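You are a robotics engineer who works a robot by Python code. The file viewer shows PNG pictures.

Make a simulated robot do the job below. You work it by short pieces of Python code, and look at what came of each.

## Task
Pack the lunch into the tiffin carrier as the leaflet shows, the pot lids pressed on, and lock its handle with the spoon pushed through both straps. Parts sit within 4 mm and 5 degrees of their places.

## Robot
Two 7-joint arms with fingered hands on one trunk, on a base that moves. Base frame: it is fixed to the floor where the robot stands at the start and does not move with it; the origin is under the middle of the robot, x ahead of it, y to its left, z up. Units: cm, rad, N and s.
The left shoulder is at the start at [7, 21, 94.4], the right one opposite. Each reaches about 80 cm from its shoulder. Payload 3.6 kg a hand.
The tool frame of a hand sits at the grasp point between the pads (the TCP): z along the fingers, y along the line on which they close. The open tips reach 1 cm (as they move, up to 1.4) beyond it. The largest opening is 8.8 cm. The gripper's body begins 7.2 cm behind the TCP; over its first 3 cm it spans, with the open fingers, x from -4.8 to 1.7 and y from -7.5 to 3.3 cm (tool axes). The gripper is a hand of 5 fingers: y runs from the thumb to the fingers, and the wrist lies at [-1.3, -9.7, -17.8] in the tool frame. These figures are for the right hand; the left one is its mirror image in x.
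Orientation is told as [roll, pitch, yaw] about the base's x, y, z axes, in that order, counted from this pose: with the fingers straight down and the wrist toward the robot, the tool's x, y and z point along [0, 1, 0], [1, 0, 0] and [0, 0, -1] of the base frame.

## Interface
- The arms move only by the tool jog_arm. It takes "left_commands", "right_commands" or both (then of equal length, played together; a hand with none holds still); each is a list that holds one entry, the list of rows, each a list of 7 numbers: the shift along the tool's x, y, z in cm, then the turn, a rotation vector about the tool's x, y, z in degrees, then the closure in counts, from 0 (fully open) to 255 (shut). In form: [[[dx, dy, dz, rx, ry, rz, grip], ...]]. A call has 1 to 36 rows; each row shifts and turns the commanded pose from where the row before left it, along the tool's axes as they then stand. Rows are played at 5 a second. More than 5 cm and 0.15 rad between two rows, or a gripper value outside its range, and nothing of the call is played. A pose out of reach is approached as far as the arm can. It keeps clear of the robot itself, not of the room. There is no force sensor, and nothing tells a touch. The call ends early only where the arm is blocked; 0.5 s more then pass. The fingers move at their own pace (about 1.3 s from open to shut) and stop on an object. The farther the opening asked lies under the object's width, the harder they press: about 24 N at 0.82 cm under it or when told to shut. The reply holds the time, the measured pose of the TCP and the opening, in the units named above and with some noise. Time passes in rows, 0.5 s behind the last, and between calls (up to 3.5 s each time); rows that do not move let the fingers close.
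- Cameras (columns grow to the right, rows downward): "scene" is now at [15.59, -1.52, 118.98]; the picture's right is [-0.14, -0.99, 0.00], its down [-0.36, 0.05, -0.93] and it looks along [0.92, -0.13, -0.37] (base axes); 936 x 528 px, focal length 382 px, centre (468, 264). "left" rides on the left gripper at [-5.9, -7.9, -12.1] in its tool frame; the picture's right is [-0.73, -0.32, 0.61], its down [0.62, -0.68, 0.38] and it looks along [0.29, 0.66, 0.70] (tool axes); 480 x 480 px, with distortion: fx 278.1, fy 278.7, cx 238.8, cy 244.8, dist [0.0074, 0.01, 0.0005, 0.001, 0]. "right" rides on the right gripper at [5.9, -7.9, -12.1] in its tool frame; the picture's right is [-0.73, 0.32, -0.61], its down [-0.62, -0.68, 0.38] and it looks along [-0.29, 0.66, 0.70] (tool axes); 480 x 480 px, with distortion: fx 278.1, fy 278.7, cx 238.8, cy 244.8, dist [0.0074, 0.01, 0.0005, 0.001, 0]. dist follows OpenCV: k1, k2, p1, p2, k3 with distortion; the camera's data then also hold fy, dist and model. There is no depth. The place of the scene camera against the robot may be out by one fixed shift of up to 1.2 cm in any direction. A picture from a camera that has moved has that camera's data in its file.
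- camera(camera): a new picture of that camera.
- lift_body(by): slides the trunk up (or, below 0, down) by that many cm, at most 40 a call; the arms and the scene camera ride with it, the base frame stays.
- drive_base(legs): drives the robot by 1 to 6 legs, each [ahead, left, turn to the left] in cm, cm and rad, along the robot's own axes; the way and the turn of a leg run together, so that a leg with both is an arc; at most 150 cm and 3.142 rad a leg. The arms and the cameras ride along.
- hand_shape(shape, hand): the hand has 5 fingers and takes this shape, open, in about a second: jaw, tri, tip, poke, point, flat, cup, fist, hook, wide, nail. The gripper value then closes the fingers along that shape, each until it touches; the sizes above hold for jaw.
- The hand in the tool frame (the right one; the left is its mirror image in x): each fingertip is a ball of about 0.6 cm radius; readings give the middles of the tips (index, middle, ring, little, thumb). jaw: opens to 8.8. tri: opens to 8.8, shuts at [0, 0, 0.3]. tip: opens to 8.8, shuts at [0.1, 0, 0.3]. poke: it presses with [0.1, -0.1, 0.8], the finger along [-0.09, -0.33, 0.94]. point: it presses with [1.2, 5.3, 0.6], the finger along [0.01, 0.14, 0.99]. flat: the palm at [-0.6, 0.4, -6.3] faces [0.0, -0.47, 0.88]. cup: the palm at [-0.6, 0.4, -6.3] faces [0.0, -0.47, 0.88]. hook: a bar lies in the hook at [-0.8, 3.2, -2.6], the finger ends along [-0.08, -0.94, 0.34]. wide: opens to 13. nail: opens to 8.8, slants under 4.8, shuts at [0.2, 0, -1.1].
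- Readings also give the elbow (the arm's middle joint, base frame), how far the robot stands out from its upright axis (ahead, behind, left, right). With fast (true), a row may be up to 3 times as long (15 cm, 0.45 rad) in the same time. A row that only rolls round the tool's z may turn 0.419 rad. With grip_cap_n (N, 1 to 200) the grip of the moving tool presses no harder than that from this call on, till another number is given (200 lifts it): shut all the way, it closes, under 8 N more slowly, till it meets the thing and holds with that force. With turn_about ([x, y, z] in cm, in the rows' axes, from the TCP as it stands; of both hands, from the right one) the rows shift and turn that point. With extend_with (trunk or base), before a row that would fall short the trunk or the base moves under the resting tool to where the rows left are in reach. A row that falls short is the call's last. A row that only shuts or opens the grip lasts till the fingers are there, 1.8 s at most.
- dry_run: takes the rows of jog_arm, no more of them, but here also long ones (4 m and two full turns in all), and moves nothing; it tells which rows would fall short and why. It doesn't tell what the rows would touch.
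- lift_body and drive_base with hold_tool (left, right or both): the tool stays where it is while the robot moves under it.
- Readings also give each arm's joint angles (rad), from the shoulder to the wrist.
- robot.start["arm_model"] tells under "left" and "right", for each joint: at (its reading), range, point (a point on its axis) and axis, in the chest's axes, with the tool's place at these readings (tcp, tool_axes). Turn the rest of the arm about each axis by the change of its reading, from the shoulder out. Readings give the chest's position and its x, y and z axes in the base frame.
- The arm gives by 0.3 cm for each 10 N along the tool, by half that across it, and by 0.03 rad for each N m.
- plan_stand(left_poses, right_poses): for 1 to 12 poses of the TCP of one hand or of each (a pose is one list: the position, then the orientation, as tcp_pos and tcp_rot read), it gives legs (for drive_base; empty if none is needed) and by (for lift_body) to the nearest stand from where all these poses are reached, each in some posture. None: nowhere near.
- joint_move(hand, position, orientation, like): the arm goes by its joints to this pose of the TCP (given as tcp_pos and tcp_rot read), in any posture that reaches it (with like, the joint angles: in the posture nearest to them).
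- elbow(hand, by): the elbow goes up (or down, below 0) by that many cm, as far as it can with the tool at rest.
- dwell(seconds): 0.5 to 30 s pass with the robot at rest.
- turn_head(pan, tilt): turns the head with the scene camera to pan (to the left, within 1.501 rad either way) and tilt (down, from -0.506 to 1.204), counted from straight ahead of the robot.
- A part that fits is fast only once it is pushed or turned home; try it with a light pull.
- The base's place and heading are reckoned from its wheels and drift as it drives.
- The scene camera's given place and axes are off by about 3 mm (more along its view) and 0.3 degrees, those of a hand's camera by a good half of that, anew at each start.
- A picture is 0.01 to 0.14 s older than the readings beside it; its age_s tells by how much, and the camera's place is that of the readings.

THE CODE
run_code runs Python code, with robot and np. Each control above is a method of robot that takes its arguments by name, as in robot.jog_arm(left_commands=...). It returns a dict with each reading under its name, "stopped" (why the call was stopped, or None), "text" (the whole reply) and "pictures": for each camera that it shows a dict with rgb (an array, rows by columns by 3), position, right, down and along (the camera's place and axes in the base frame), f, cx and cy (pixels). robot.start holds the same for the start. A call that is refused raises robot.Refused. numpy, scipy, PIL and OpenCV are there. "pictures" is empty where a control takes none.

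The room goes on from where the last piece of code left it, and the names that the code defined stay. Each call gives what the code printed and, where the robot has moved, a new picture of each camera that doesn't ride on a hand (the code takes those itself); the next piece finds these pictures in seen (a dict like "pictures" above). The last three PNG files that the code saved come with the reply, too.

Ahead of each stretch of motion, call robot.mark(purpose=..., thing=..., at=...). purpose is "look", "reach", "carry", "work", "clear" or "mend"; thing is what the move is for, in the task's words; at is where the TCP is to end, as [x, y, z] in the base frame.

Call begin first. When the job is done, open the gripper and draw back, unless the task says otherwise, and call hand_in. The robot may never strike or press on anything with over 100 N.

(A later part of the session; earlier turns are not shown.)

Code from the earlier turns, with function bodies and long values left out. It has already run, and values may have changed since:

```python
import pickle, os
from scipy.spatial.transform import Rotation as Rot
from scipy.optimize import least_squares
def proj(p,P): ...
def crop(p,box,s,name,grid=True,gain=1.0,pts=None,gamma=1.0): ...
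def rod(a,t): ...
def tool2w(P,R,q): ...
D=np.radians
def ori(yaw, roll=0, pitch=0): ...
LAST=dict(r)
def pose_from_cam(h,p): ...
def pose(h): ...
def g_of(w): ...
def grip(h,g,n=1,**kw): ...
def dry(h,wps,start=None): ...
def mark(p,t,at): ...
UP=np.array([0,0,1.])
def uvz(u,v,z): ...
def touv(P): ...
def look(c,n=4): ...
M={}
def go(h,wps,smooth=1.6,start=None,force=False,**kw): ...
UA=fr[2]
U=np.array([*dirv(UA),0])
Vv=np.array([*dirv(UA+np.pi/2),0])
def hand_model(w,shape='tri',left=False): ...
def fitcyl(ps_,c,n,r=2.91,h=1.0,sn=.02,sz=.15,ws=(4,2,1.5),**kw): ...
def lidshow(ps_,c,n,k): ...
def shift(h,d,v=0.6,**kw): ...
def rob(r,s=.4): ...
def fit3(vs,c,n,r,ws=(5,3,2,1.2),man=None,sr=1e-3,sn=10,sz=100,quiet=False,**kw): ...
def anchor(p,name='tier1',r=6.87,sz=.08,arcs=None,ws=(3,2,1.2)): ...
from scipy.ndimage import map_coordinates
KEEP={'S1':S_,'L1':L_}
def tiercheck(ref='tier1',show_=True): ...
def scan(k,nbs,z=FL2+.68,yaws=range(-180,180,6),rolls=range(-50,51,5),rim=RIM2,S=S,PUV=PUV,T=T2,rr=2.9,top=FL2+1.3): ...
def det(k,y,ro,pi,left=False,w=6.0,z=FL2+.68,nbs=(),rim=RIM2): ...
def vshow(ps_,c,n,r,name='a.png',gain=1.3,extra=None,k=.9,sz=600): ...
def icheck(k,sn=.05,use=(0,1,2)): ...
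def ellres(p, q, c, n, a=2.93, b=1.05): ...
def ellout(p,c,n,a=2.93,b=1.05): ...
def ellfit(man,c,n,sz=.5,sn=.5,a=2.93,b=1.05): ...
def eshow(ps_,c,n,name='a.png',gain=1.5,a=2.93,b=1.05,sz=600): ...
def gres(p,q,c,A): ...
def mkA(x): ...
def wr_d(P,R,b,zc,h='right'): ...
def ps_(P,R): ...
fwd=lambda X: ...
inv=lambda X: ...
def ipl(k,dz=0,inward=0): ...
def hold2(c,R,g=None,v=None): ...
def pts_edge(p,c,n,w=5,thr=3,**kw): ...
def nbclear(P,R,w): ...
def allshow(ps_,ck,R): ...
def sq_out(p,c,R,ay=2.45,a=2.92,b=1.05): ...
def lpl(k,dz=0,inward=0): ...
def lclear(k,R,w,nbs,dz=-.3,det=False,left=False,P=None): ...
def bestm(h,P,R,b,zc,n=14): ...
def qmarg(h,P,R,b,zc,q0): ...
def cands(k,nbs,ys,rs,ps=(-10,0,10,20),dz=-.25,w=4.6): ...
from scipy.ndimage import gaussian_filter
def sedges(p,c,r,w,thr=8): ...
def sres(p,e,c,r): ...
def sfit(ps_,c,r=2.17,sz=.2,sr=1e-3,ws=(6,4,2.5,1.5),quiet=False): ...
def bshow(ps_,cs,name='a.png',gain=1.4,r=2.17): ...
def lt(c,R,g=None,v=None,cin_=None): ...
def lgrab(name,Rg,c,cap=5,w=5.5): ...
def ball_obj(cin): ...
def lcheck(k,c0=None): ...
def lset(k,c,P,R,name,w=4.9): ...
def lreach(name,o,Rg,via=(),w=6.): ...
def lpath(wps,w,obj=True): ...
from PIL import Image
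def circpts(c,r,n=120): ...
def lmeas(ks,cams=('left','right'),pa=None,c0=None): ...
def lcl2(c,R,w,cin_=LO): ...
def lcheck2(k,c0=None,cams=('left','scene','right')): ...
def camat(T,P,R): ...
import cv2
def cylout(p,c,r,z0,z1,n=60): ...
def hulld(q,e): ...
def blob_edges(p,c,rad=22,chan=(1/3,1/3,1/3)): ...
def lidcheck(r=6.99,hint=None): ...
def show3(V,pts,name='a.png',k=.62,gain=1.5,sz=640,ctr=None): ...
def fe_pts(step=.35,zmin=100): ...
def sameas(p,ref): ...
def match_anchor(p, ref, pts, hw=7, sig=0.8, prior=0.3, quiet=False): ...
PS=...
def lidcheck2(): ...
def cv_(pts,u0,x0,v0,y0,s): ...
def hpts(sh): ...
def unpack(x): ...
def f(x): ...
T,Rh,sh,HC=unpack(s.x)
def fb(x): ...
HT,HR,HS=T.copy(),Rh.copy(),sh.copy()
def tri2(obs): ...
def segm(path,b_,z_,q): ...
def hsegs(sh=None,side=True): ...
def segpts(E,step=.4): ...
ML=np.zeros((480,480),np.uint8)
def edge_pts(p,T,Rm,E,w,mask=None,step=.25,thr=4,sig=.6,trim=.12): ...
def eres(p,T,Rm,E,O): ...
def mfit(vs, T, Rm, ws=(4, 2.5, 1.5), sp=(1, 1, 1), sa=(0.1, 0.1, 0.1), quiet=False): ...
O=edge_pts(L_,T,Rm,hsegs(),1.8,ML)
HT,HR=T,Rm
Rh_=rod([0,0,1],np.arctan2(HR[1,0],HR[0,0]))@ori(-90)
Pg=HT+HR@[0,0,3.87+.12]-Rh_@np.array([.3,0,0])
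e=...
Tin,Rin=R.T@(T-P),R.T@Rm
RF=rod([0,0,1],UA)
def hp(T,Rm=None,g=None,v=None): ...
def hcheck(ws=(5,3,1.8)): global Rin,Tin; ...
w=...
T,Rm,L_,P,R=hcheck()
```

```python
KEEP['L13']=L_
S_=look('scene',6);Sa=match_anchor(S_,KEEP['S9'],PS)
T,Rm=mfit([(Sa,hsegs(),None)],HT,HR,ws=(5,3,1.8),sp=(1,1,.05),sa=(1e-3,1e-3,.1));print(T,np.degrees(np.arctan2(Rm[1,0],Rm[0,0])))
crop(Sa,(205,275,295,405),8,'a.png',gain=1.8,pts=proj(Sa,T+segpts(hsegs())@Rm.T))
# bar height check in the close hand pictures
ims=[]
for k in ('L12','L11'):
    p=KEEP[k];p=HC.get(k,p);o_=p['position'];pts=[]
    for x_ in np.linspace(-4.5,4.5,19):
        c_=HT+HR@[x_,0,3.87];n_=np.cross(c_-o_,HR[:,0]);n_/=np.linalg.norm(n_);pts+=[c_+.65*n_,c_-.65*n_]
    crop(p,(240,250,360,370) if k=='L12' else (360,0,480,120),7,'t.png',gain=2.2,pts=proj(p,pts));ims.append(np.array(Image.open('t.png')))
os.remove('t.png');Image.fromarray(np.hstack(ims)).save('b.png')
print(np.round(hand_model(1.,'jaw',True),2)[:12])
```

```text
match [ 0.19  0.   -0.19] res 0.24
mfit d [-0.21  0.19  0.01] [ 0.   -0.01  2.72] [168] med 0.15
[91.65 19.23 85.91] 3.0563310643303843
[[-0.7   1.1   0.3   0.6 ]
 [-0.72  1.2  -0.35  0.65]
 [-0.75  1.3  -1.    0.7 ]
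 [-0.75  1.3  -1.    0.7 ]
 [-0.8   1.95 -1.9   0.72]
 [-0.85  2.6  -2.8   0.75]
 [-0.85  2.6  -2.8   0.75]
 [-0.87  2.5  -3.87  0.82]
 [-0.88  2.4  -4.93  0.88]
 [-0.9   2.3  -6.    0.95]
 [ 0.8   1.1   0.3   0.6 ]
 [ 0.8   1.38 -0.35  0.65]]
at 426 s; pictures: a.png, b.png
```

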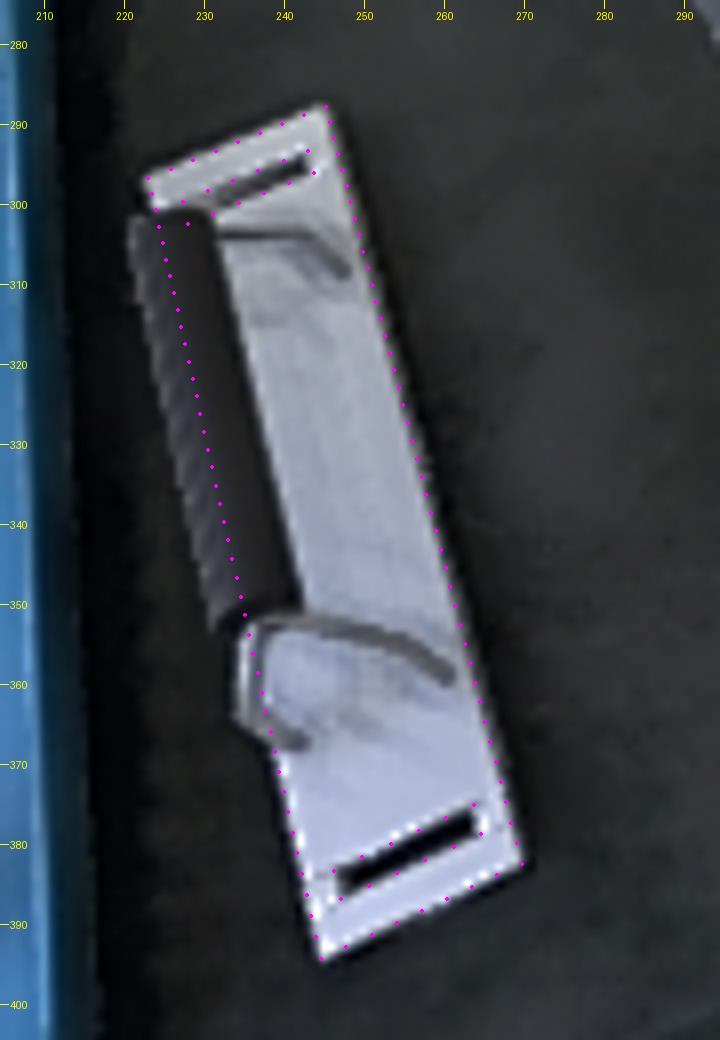

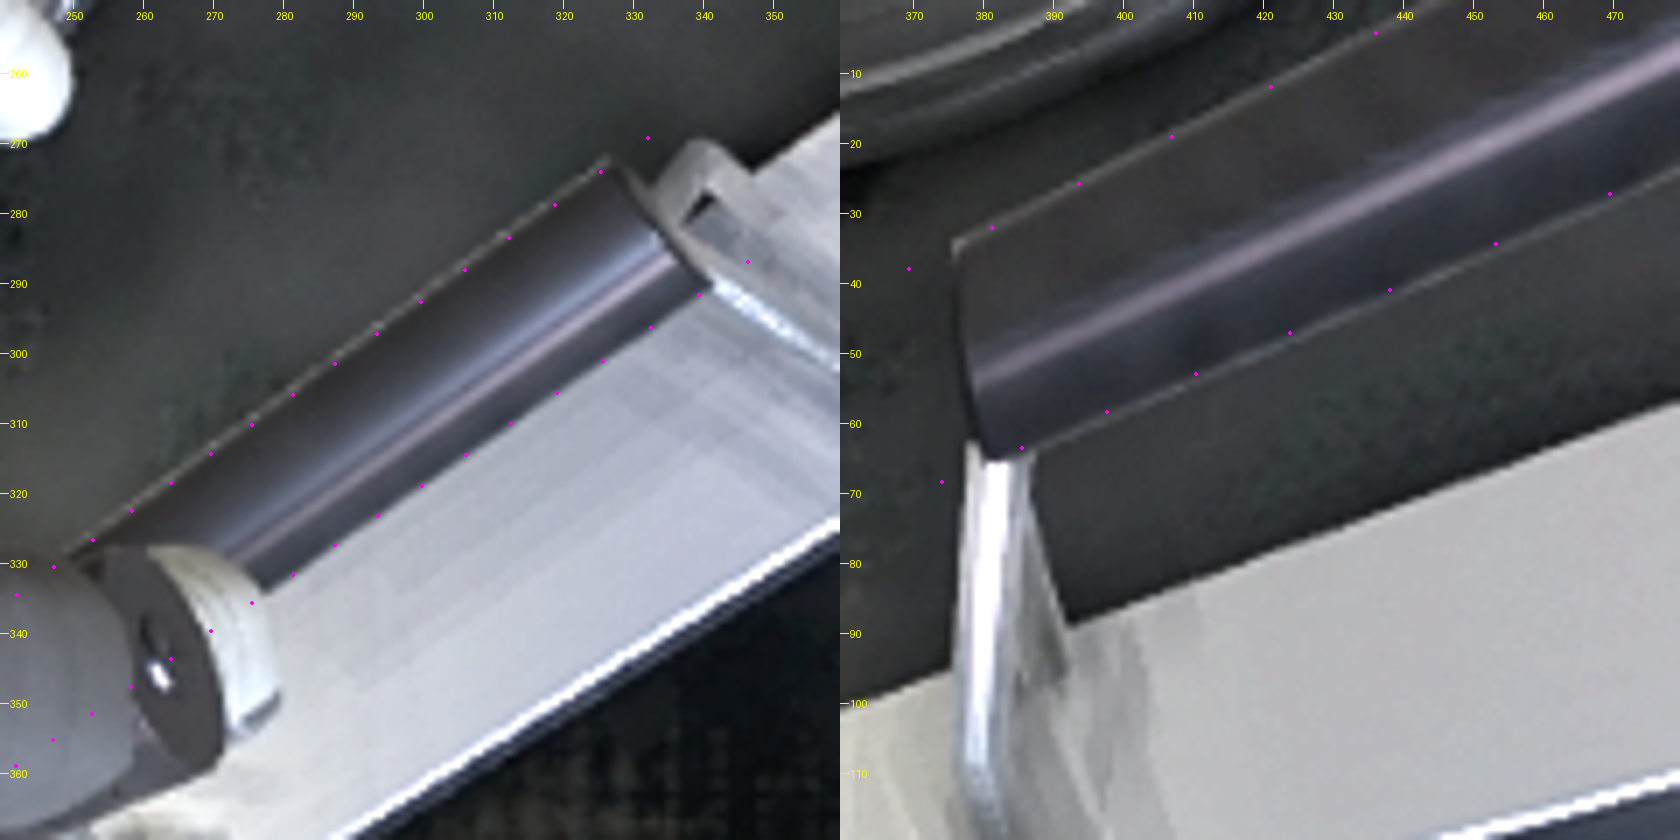

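```python
HT,HR=T,Rm
P,R=pose('left')
Rh_=rod([0,0,1],np.arctan2(HR[1,0],HR[0,0])-D(1.5))@ori(-90)
Pg=HT+HR@[0,0,3.87-.4]-Rh_@np.array([.3,-.1,0])
mark('mend','handle',Pg)
go('left',[(uvz(0,13,107),ori(-83),g_of(3.2),4.5),(Pg+[0,0,8],Rh_,None,4.5),(Pg+[0,0,2.6],Rh_,None,2.2)],start=(P,R))
L_=look('left',6);P,R=pose_from_cam('left',L_)
T,Rm=mfit([(L_,hsegs(),ML)],HT,HR,ws=(6,4,2.5,1.5),sp=(1,1,.15),sa=(1e-3,1e-3,.1));HT,HR=T,Rm
Pg=HT+HR@[0,0,3.87-.4]-Rh_@np.array([.3,-.1,0]);assert np.linalg.norm((Pg-P)[:2])<.6
go('left',[(Pg+[0,0,1.2],Rh_,g_of(2.8),1.2),(Pg,Rh_,None,.7)],start=(P,R),smooth=1.2)
L_=look('left',6);P,R=pose_from_cam('left',L_)
T,Rm=mfit([(L_,hsegs(),ML)],HT,HR,ws=(6,4,2.5,1.5),sp=(1,1,.15),sa=(1e-3,1e-3,.1));e=R.T@(T+Rm@[0,0,3.87]-P);print('bar in hand',e)
if abs(e[1]+.1)<.35 and -.7<e[2]<-.15:
    grip('left',255,grip_cap_n=16)
    L_=look('left',6);P,R=pose_from_cam('left',L_)
    T,Rm=mfit([(L_,hsegs(),ML)],T,Rm,ws=(8,6,4,2.5,1.5),sp=(1,1,.3),sa=(.05,.03,.1));e=R.T@(T+Rm@[0,0,3.87]-P);print('bar in hand',e)
Tin,Rin=R.T@(T-P),R.T@Rm;print(Tin,Rin)
crop(L_,(100,100,480,480),3,'a.png',gain=1.6,pts=proj(L_,T+segpts(hsegs())@Rm.T))
```

```text
rows 9 err [-0.25  0.24  0.32] [ 0.28 -0.28  0.11]
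left t 428.1 P [91.11 19.37 92.3 ] rpy [  0.29   0.27 -88.33] w 3.09 q [1.243, 0.798, -1.492, 1.679, 1.852, -1.026, -0.993] stop None
mfit d [-0.11  0.18 -0.  ] [-0.    0.    0.05] [158] med 0.10
rows 5 err [ 0.   -0.15 -0.09] [-0.08 -0.03  0.05]
left t 429.4 P [91.25 19.16 89.28] rpy [  0.03  -0.08 -88.39] w 2.89 q [1.182, 0.768, -1.497, 1.62, 1.84, -0.993, -1.047] stop None
mfit d [0.   0.02 0.03] [-0.    0.   -0.07] [134] med 0.11
bar in hand [ 0.3  -0.27 -0.52]
w 0.4 [[-0.55, 0.39, 0.31], [0.83, 0.07, 0.11], [2.36, 0.33, -0.11], [3.56, 0.28, -0.98], [-0.09, -0.32, -0.08]] None
mfit d [ 0.16  0.41 -0.06] [ 0.77 -0.09  0.77] [27] med 0.73
bar in hand [ 0.47 -0.62 -0.49]
[ 0.47 -0.68  3.38] [[ 1.   -0.04 -0.  ]
 [-0.04 -1.    0.01]
 [-0.   -0.01 -1.  ]]
at 431 s; pictures: scene, a.png
```

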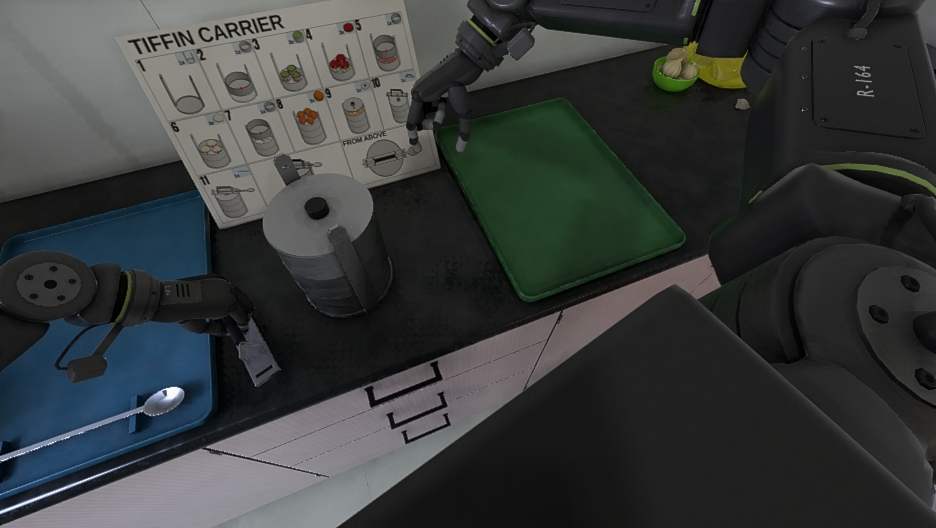

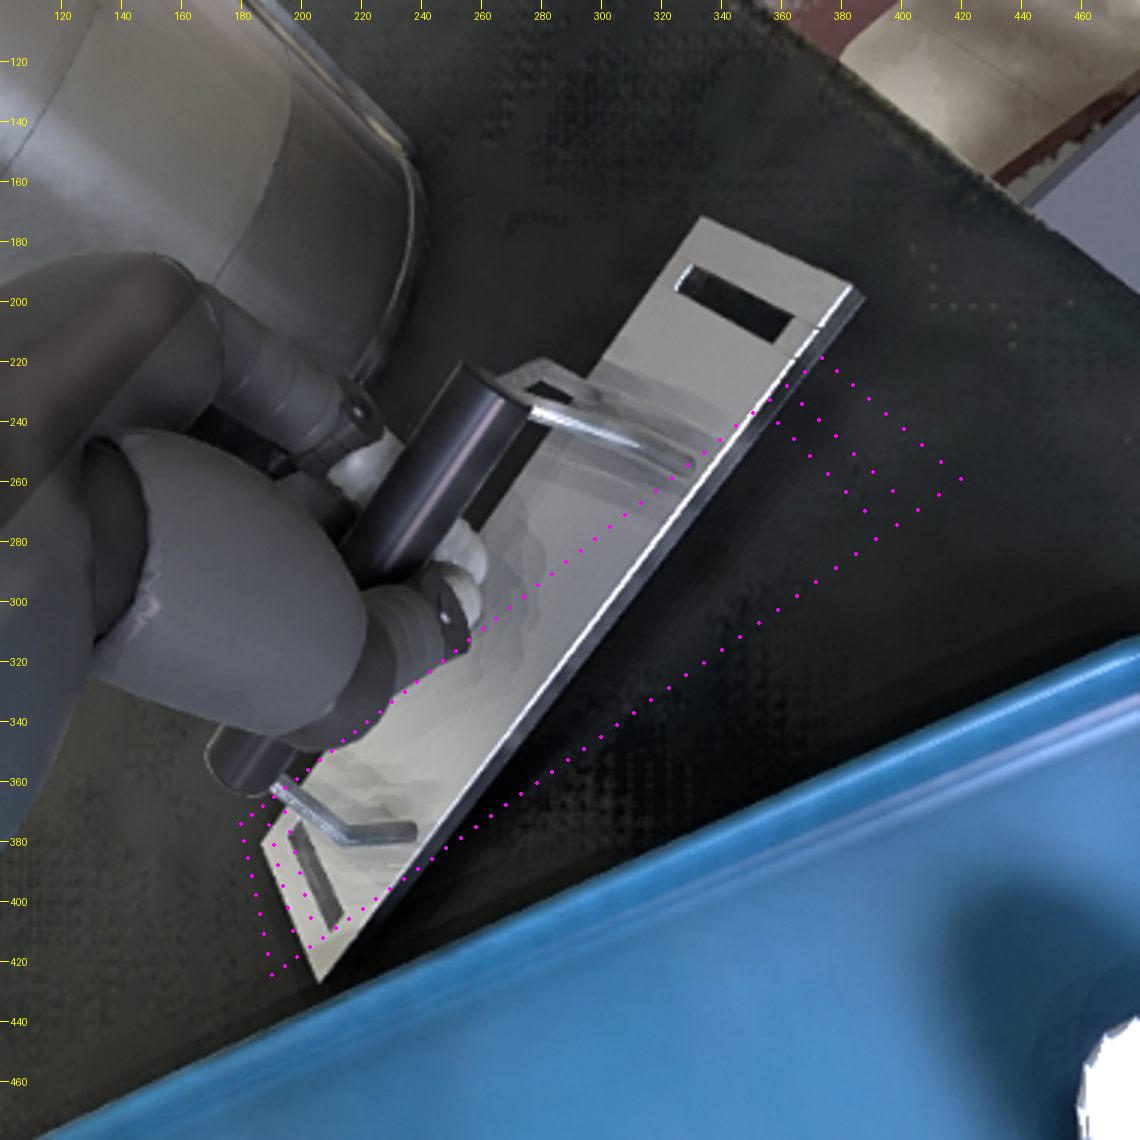

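```python
def hpnp(p,obs,T,Rm):
    H=hpts(HS);X=np.array([H[k] for k in obs],float);uv=np.array(list(obs.values()))
    s=least_squares(lambda x:(proj(p,T+x[:3]+X@(Rm@Rot.from_rotvec(x[3:]).as_matrix()).T)-uv).ravel(),np.zeros(6));print('pnp rms',np.sqrt(np.mean(s.fun**2)))
    return T+s.x[:3],Rm@Rot.from_rotvec(s.x[3:]).as_matrix()
obs=dict(zip(['NR','NL','FL','FR','n1','n2','n3','n4','f1','f2','f3','f4'],cv_([(701,216),(855,287),(319,981),(261,843),(675,291),(693,264),(796,316),(775,343),(289,836),(300,821),(343,918),(332,931)],99.5,0,99.5,0,3)))
T,Rm=hpnp(L_,obs,T,Rm)
L_=look('left',6);P,R=pose_from_cam('left',L_)
T,Rm=mfit([(L_,hsegs(),ML)],T,Rm,ws=(4,2.5,1.5));Tin,Rin=R.T@(T-P),R.T@Rm
print(T,Rot.from_matrix(Rm).as_euler('ZYX',degrees=True));print('bar in hand',[R.T@(T+Rm@[x_,0,3.87]-P) for x_ in(-4,0,4)])
print('corner z',[round((T+Rm@np.array(hpts(HS)[k])+Rm@[0,0,-.45])[2],2) for k in('NR','NL','FL','FR')])
S_=look('scene',6);crop(S_,(170,255,300,405),7,'b.png',gain=2.2,pts=proj(S_,T+segpts(hsegs())@Rm.T))
crop(L_,(100,150,420,440),3.6,'a.png',gain=1.8,pts=proj(L_,T+segpts(hsegs())@Rm.T))
```

```text
pnp rms 0.5151971848342454
mfit d [0.   0.02 0.02] [-0.21  0.07 -0.07] [149] med 0.11
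[91.08 18.93 87.23] [15.08  8.32 -0.59]
bar in hand [array([-3.49,  0.97, -2.38]), array([ 0.36,  0.04, -1.8 ]), array([ 4.21, -0.88, -1.22])]
corner z [np.float64(88.03), np.float64(88.0), np.float64(85.53), np.float64(85.56)]
at 431 s; pictures: b.png, a.png
```

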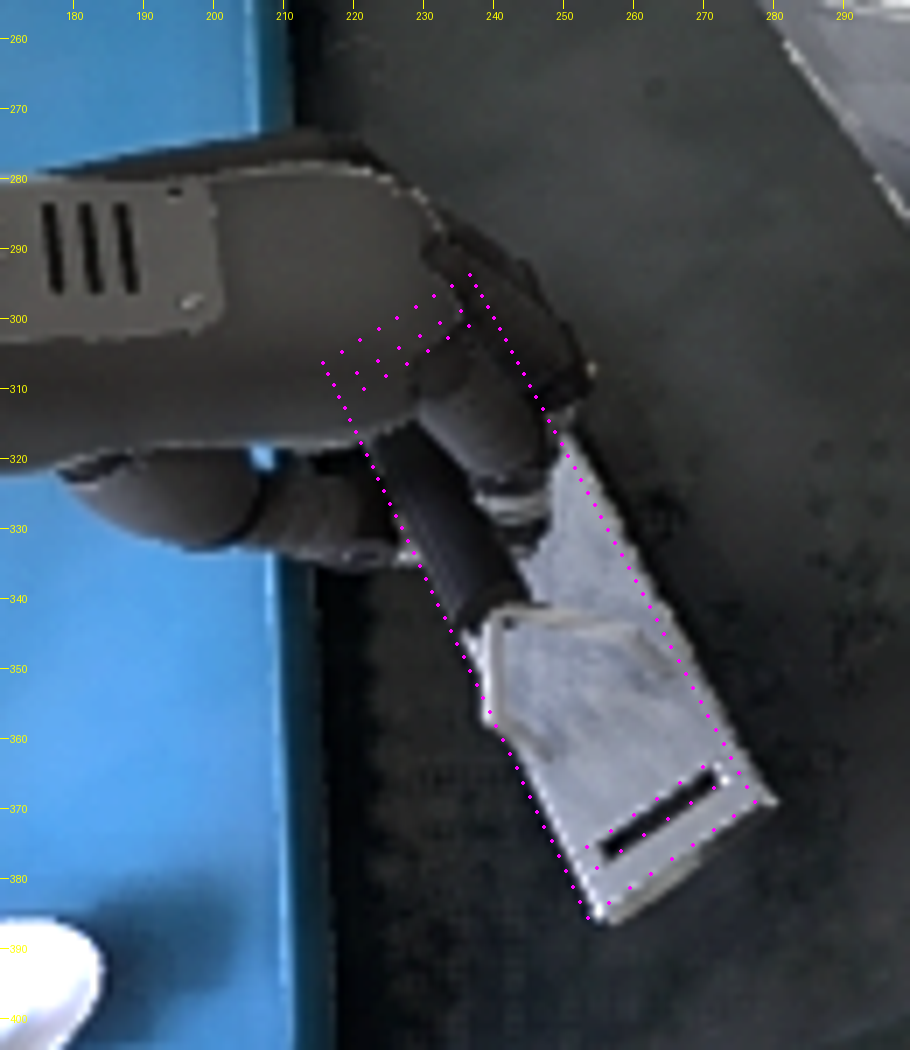

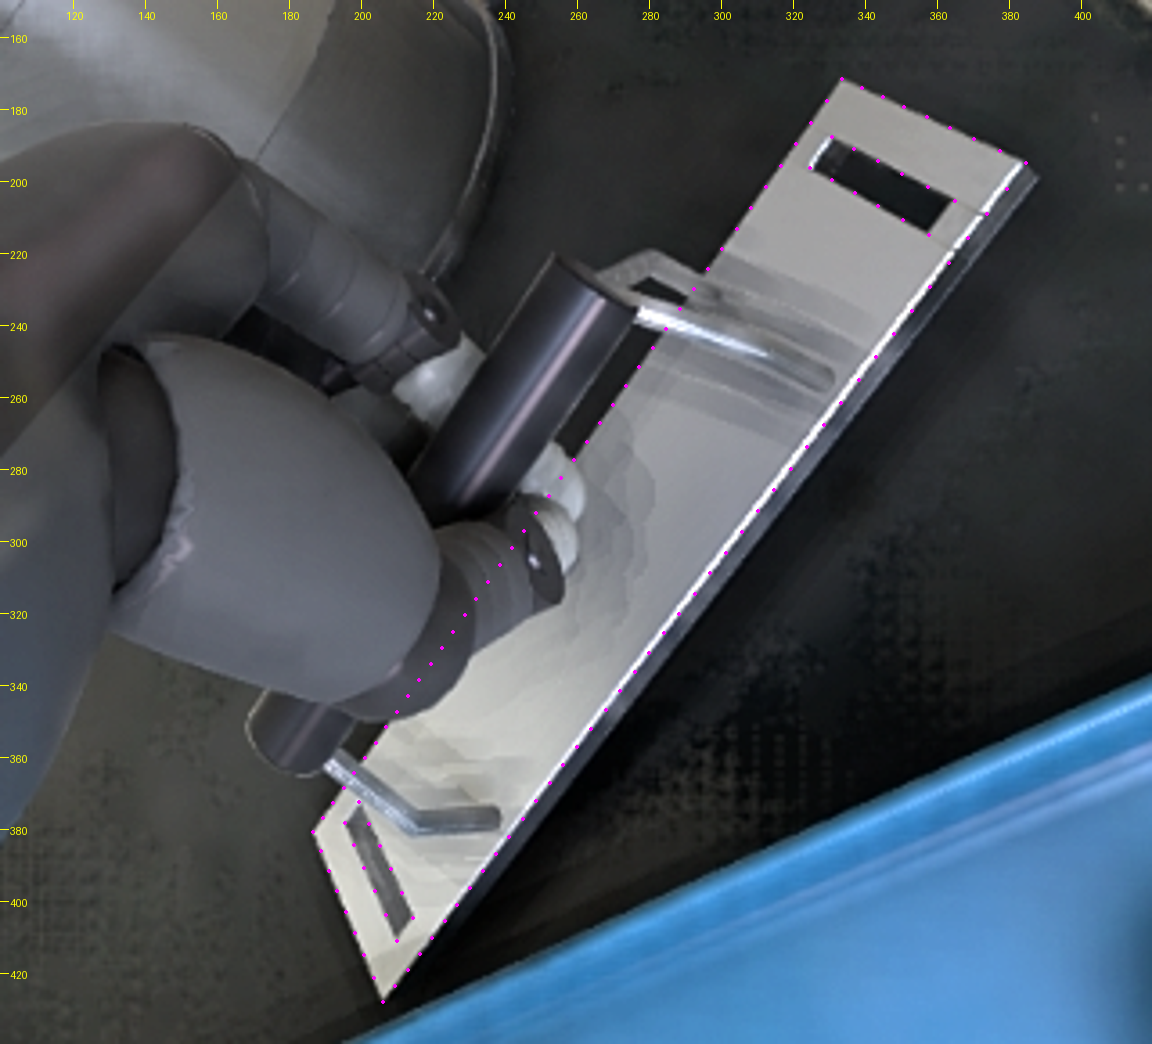

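```python
print(dry('left',[hp(T+[0,0,1.5]),hp(uvz(0,12,106)),hp(uvz(0,0,107.6)),hp(uvz(0,0,103.2))]))
mark('carry','handle',hp(uvz(0,0,103.5))[0])
T0in,R0in=Tin.copy(),Rin.copy()
go('left',[hp(T+[0,0,1.3],RF,None,.55)],start=(P,R),smooth=1.5)
def hshow(T,Rm,L_,extra=None,box=(100,100,480,480),s=3):
    pts=T+segpts(hsegs())@Rm.T
    crop(L_,box,s,'a.png',gain=1.6,pts=proj(L_,pts if extra is None else np.vstack([pts,extra])))
T,Rm,L_,P,R=hcheck(ws=(10,6,3,1.8))
print(Tin-T0in,np.degrees(Rot.from_matrix(R0in.T@Rin).as_rotvec()))
hshow(T,Rm,L_)
```

```text
every row is in reach
left fingertips at the last pose, as now bent (base frame): [[95.1, 2.1, 104.7], [96.5, 2.4, 105.1], [97.9, 2.2, 105.5], [99.0, 2.1, 106.5], [95.5, 2.8, 105.2]]
rows 6 err [ 0.12 -0.02 -0.15] [ 0.19  0.17 -0.01]
left t 433.0 P [91.09 19.04 90.42] rpy [  7.84   2.64 -90.26] w 0.0 q [1.208, 0.819, -1.511, 1.761, 1.693, -0.925, -0.99] stop None
mfit d [-0.13  0.04  0.56] [-2.75  0.96 -0.48] [117] med 0.19
in hand [-0.23  0.15  1.46] uv [-0.68 17.17 88.94] ang [-2.53  1.09 -0.49]
[-0.05 -0.06 -0.57] [-2.75  0.96 -0.48]
at 433 s; pictures: scene, a.png
```

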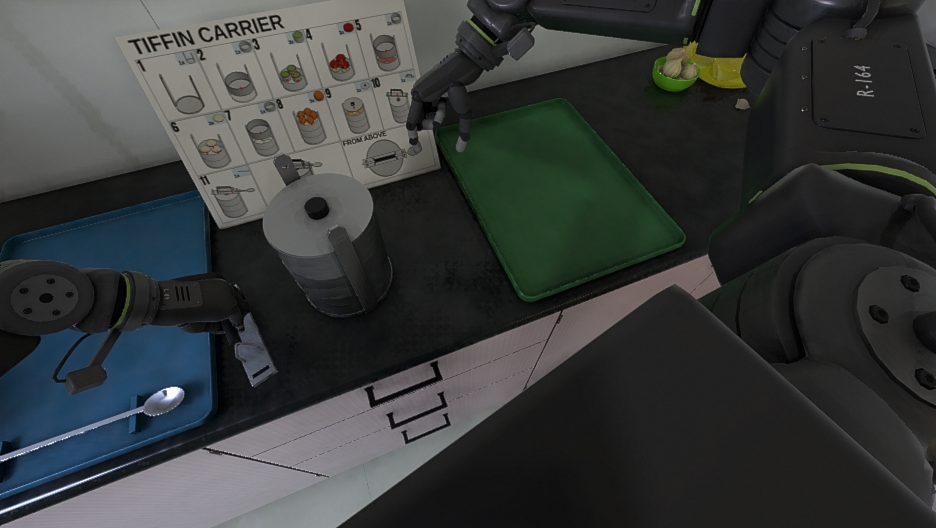

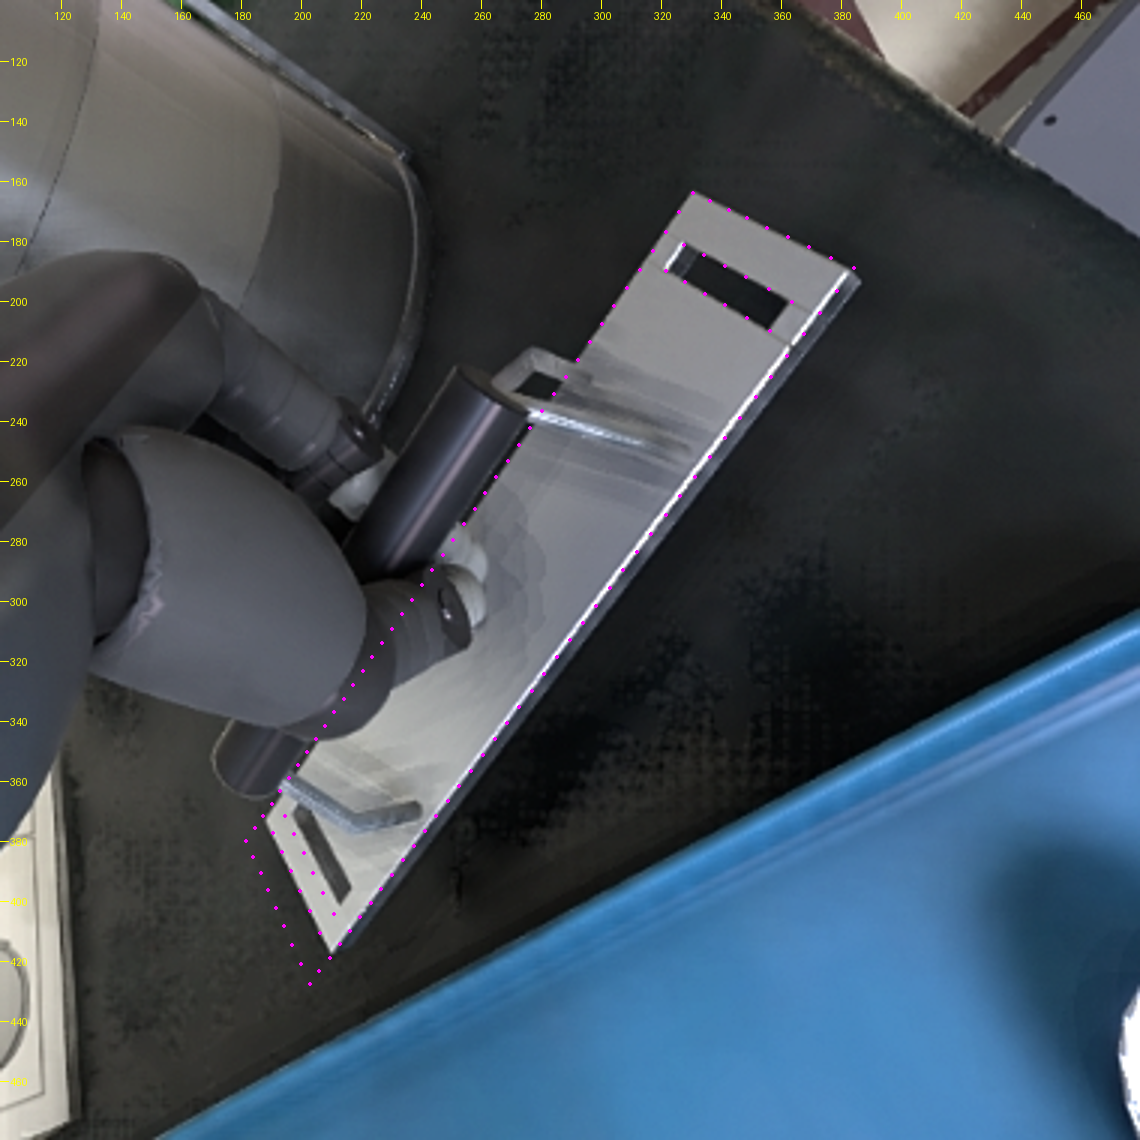

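```python
def hscore(p,T,Rm,E,mask):
    O=edge_pts(p,T,Rm,E,1.3,mask)
    if not len(O):return 0
    e=abs(eres(p,T,Rm,E,O));return float(sum(np.sqrt(((O[:,0]==j)&(e<.6)).sum()) for j in range(len(E))))
def hfit(L_,T,Rm,n=14,sd=(.2,.05),seed=0):
    rng=np.random.default_rng(seed);best=[];E=hsegs()
    for i in range(n):
        Q=Rot.from_rotvec(rng.normal(0,sd[1],3)*(i>0)).as_matrix();b_=T+Rm@[0,0,3.87]+rng.normal(0,sd[0],3)*(i>0);R1=Rm@Q;T1=b_-R1@[0,0,3.87]
        T1,R1=mfit([(L_,E,ML)],T1,R1,ws=(9,5,2.5,1.5) if i else (3,2,1.5),sp=(1,1,1),sa=(.2,.2,.2),quiet=True);best.append((hscore(L_,T1,R1,E,ML),T1,R1))
    best.sort(key=lambda t:-t[0]);print('scores',[round(b_[0],1) for b_ in best[:4]]);return best[0][1:]
def hcheck(n=10):
    global Tin,Rin
    L_=look('left',6);P,R=pose_from_cam('left',L_)
    T,Rm=hfit(L_,P+R@Tin,R@Rin,n);T1,R1=R.T@(T-P),R.T@Rm
    print('moved in hand',T1-Tin,np.degrees(Rot.from_matrix(Rin.T@R1).as_rotvec()));Tin,Rin=T1,R1
    print('in hand',Tin,'uv',touv(T),'ang',np.degrees(Rot.from_matrix(RF.T@Rm).as_rotvec()));return T,Rm,L_,P,R
obs=dict(zip(['NR','NL','FL','FR'],cv_([(692,192),(849,270),(332,951),(267,821)],99.5,0,99.5,0,3)))
T,Rm=hpnp(L_,obs,T,Rm);Tin,Rin=R.T@(T-P),R.T@Rm
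T,Rm,L_,P,R=hcheck(4);print(Tin-T0in,np.degrees(Rot.from_matrix(R0in.T@Rin).as_rotvec()))
print('bar in hand',[R.T@(T+Rm@[x_,0,3.87]-P) for x_ in(-4,0,4)],LAST['left_fingertips'])
print('corner z',[round((T+Rm@np.array(hpts(HS)[k])+Rm@[0,0,-.45])[2],2) for k in('NR','NL','FL','FR')])
hshow(T,Rm,L_)
```

```text
pnp rms 0.3346217155723165
scores [33.7, 33.2, 32.7, 17.6]
moved in hand [ 0.01 -0.09 -0.1 ] [-0.44  0.43 -0.36]
in hand [-0.28  0.47  1.93] uv [-0.73 16.87 88.45] ang [-4.87  3.06 -1.45]
[-0.1   0.26 -0.1 ] [-5.09  2.93 -1.45]
bar in hand [array([-3.47,  0.74, -2.63]), array([ 0.37, -0.07, -1.85]), array([ 4.21, -0.88, -1.07])] [[-0.23, 0.45, 0.4], [0.9, -0.3, 0.09], [2.33, 0.01, -0.07], [3.7, 0.17, -0.95], [-0.08, -0.29, -0.02]]
corner z [np.float64(88.59), np.float64(88.3), np.float64(87.41), np.float64(87.7)]
at 433 s; pictures: a.png
```

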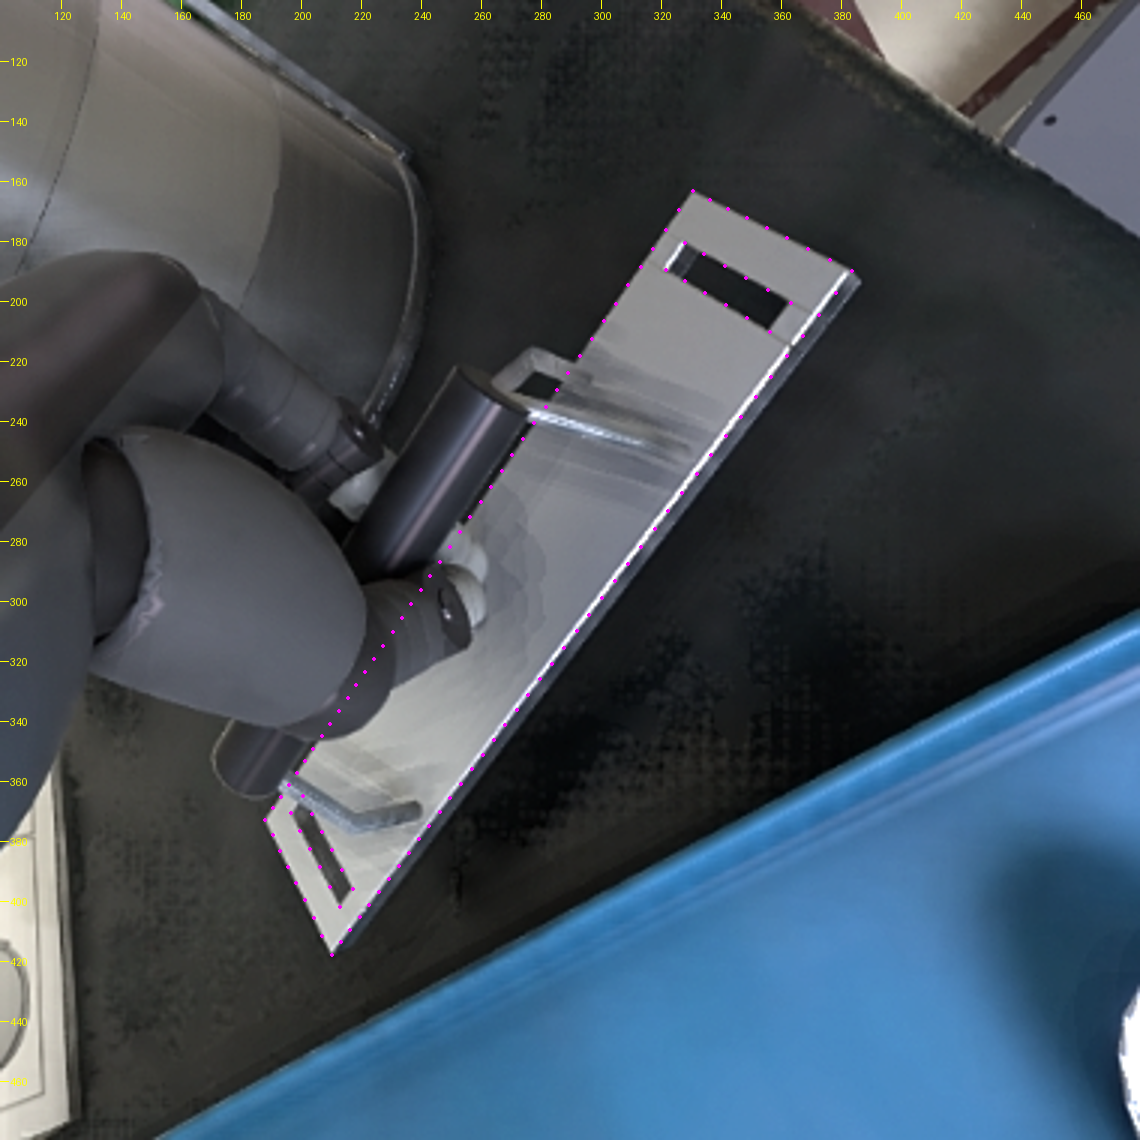

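```python
w=[hp(uvz(-.3,16,98),RF,None,3),hp(uvz(0,13,105.5),RF,None,3),hp(uvz(0,9,107.6),RF,None,2.2),hp(uvz(0,4.5,107.6),RF,None,1.6)]
go('left',w,start=(P,R),smooth=2.2)
T,Rm,L_,P,R=hcheck();print(LAST['left_fingertips'])
hshow(T,Rm,L_,fe_pts(.4,101.8))
```

```text
rows 13 err [ 0.04  0.05 -0.04] [-0.16  0.09 -0.13]
left t 436.3 P [ 94.57   7.02 109.56] rpy [  9.68   7.91 -88.77] w 0.0 q [1.614, 0.456, -1.431, 1.686, 1.735, -1.201, -0.548] stop None
scores [29.6, 28.8, 28.8, 28.6]
moved in hand [-0.06  0.4  -0.29] [-4.19  2.72 -0.99]
in hand [-0.34  0.87  1.64] uv [ -0.15   4.14 107.78] ang [-4.31  2.85 -1.12]
[[-0.52, 0.58, 0.49], [0.9, -0.3, 0.09], [2.33, 0.01, -0.07], [3.59, 0.43, -0.96], [-0.1, -0.12, -0.14]]
at 436 s; pictures: scene, a.png
```

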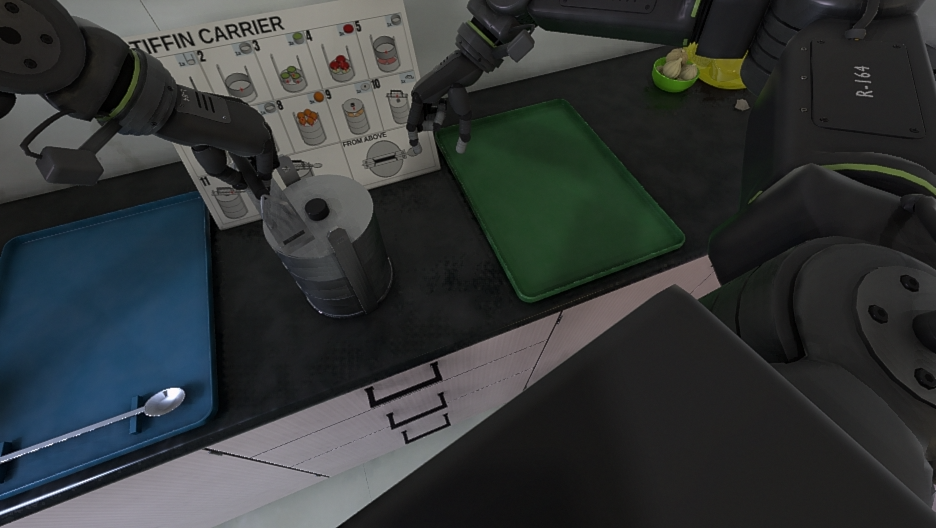

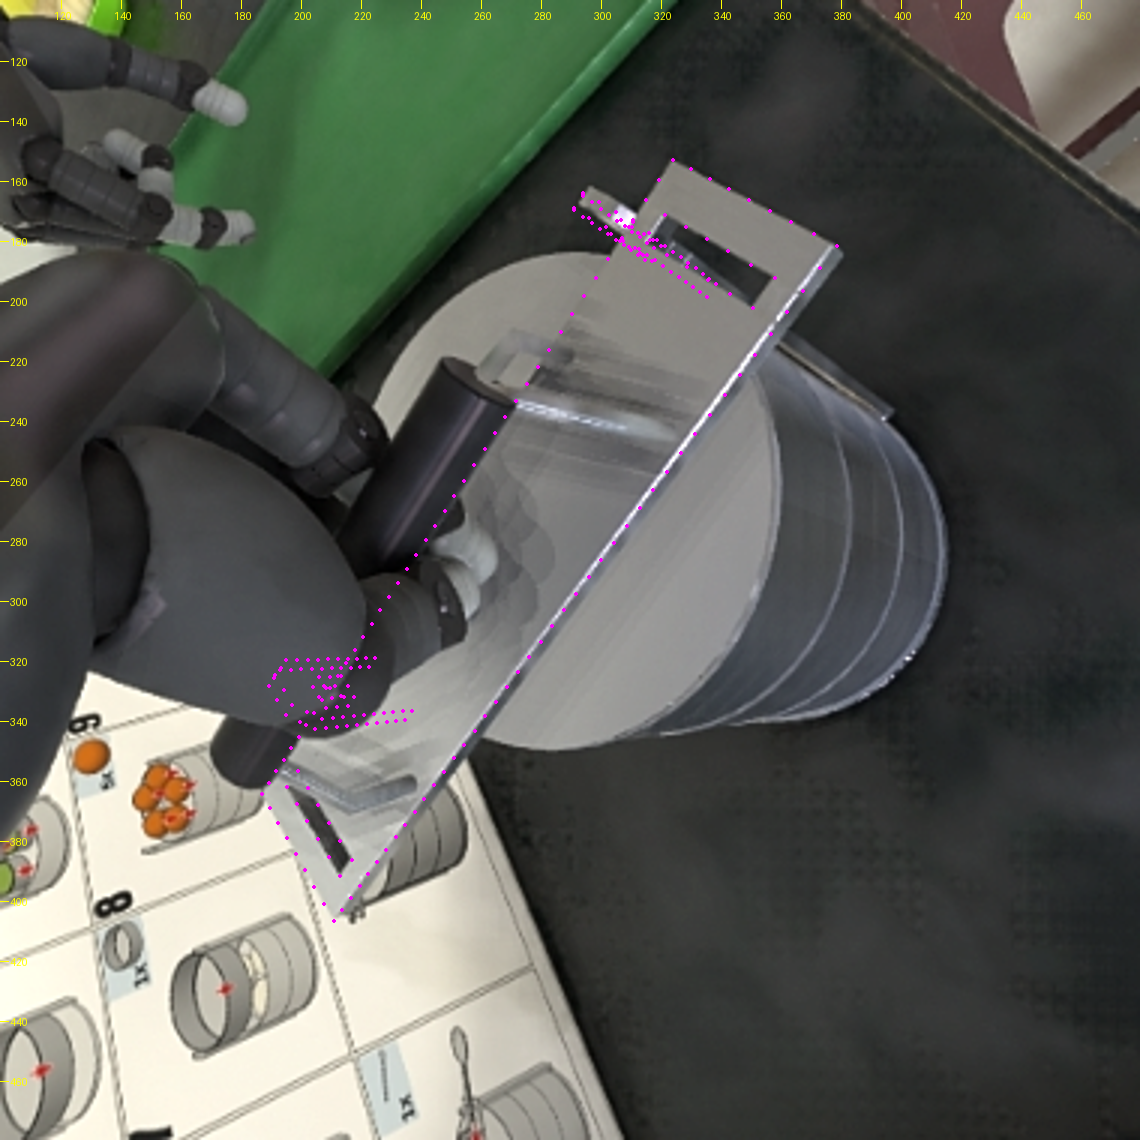

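```python
def prism_edges(poly,T,A1,A2,A3,h0,h1,o_):
    # convex polygon (counter-clockwise in A1,A2) pulled along A3; edges that the camera at o_ can see
    n=len(poly);V0=[T+a*A1+b_*A2+h0*A3 for a,b_ in poly];V1=[v+(h1-h0)*A3 for v in V0];E=[]
    f0=(o_-V0[0])@-A3>0;f1=(o_-V1[0])@A3>0;fs=[]
    for i in range(n):
        d=np.array(poly[(i+1)%n])-poly[i];fs.append((o_-V0[i])@(d[1]*A1-d[0]*A2)>0)
    for i in range(n):
        j=(i+1)%n
        if f0 or fs[i]:E.append((V0[i],V0[j],f0!=fs[i]))
        if f1 or fs[i]:E.append((V1[i],V1[j],f1!=fs[i]))
        if fs[i] or fs[i-1]:E.append((V0[i],V1[i],fs[i]!=fs[i-1]))
    return E
FS=dict(ri=7.23,t=.39,w=2.17,zt=106.2,ch=.7,cw=.55)
def strap_edges(o_,FS_=None,z0=86.2):
    s_=FS if FS_ is None else FS_;w=s_['w']/2;poly=[(-w,z0),(w,z0),(w,s_['zt']-s_['ch']),(w-s_['cw'],s_['zt']),(-w+s_['cw'],s_['zt']),(-w,s_['zt']-s_['ch'])]
    E=[]
    for sg in(-1,1):
        h=sorted([sg*s_['ri'],sg*(s_['ri']+s_['t'])]);E+=prism_edges(poly,uvz(0,0,0),Vv,UP,U,h[0],h[1],o_)
    return E
def hidden(o_,X,occ):
    t=np.linspace(.02,1,160)**2;d=o_-X;d=d/np.linalg.norm(d,axis=1)[:,None];Y=X[:,None]+d[:,None]*(.06+t[None,:,None]*22);hid=np.zeros(len(X),bool)
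    for f_ in occ:hid|=f_(Y).any(1)
    return hid
occ_cyl=lambda Y:(np.hypot(Y[...,0]-M['lidon'][0],Y[...,1]-M['lidon'][1])<6.93)&(Y[...,2]<101.75)
def occ_handle(T,Rm,m=.12):
    def f_(Y):
        Z=(Y-T)@Rm;return ((abs(Z[...,0])<8.54+m)&(abs(Z[...,1])<1.7+m)&(Z[...,2]<m)&(Z[...,2]>-.45-m))|((abs(Z[...,0])<4.5)&(np.hypot(Z[...,1],Z[...,2]-3.87)<.9))
    return f_
def occ_hand(P,R,S):
    W_=tool2w(P,R,S[:,:3])
    def f_(Y):
        h=np.zeros(Y.shape[:2],bool)
        for c_,r_ in zip(W_,S[:,3]):h|=((Y-c_)**2).sum(-1)<(r_+.35)**2
        return h
    return f_
def vis_segs(p,E,occ,step=.6):
    out=[]
    for e in E:
        a,b_=e[:2];n_=max(1,int(round(np.linalg.norm(b_-a)/step)));X=np.linspace(a,b_,n_+1);out+=list(zip(X[:-1],X[1:]))
    mid=np.array([(a+b_)/2 for a,b_ in out]);h=hidden(p['position'],mid,occ)
    return [e for e,k in zip(out,h) if not k]
def circ_segs(c,r,n=72):
    X=circpts(c,r,n);return list(zip(X,np.roll(X,-1,0)))
L13=KEEP['L13']
E=vis_segs(L13,[e for e in strap_edges(L13['position']) if e[2]],[occ_cyl])
T_,R_m=mfit([(L13,[(a-uvz(0,0,104),b_-uvz(0,0,104)) for a,b_ in E],ML)],uvz(0,0,104),np.eye(3),ws=(3,2,1.2),sp=(.2,.2,.1),sa=(.003,.003,.01))
pts=np.array([T_+R_m@((a+b_)/2-uvz(0,0,104)) for a,b_ in vis_segs(L13,strap_edges(L13['position']),[occ_cyl],.2)])
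crop(L13,(325,200,415,310),9,'a.png',gain=1.5,pts=proj(L13,pts));crop(L13,(185,315,255,370),13,'b.png',gain=1.5,pts=proj(L13,pts))
```

```text
mfit d [-0.05  0.09 -0.01] [-0.    0.09  0.06] [94] med 0.10
at 436 s; pictures: a.png, b.png
```

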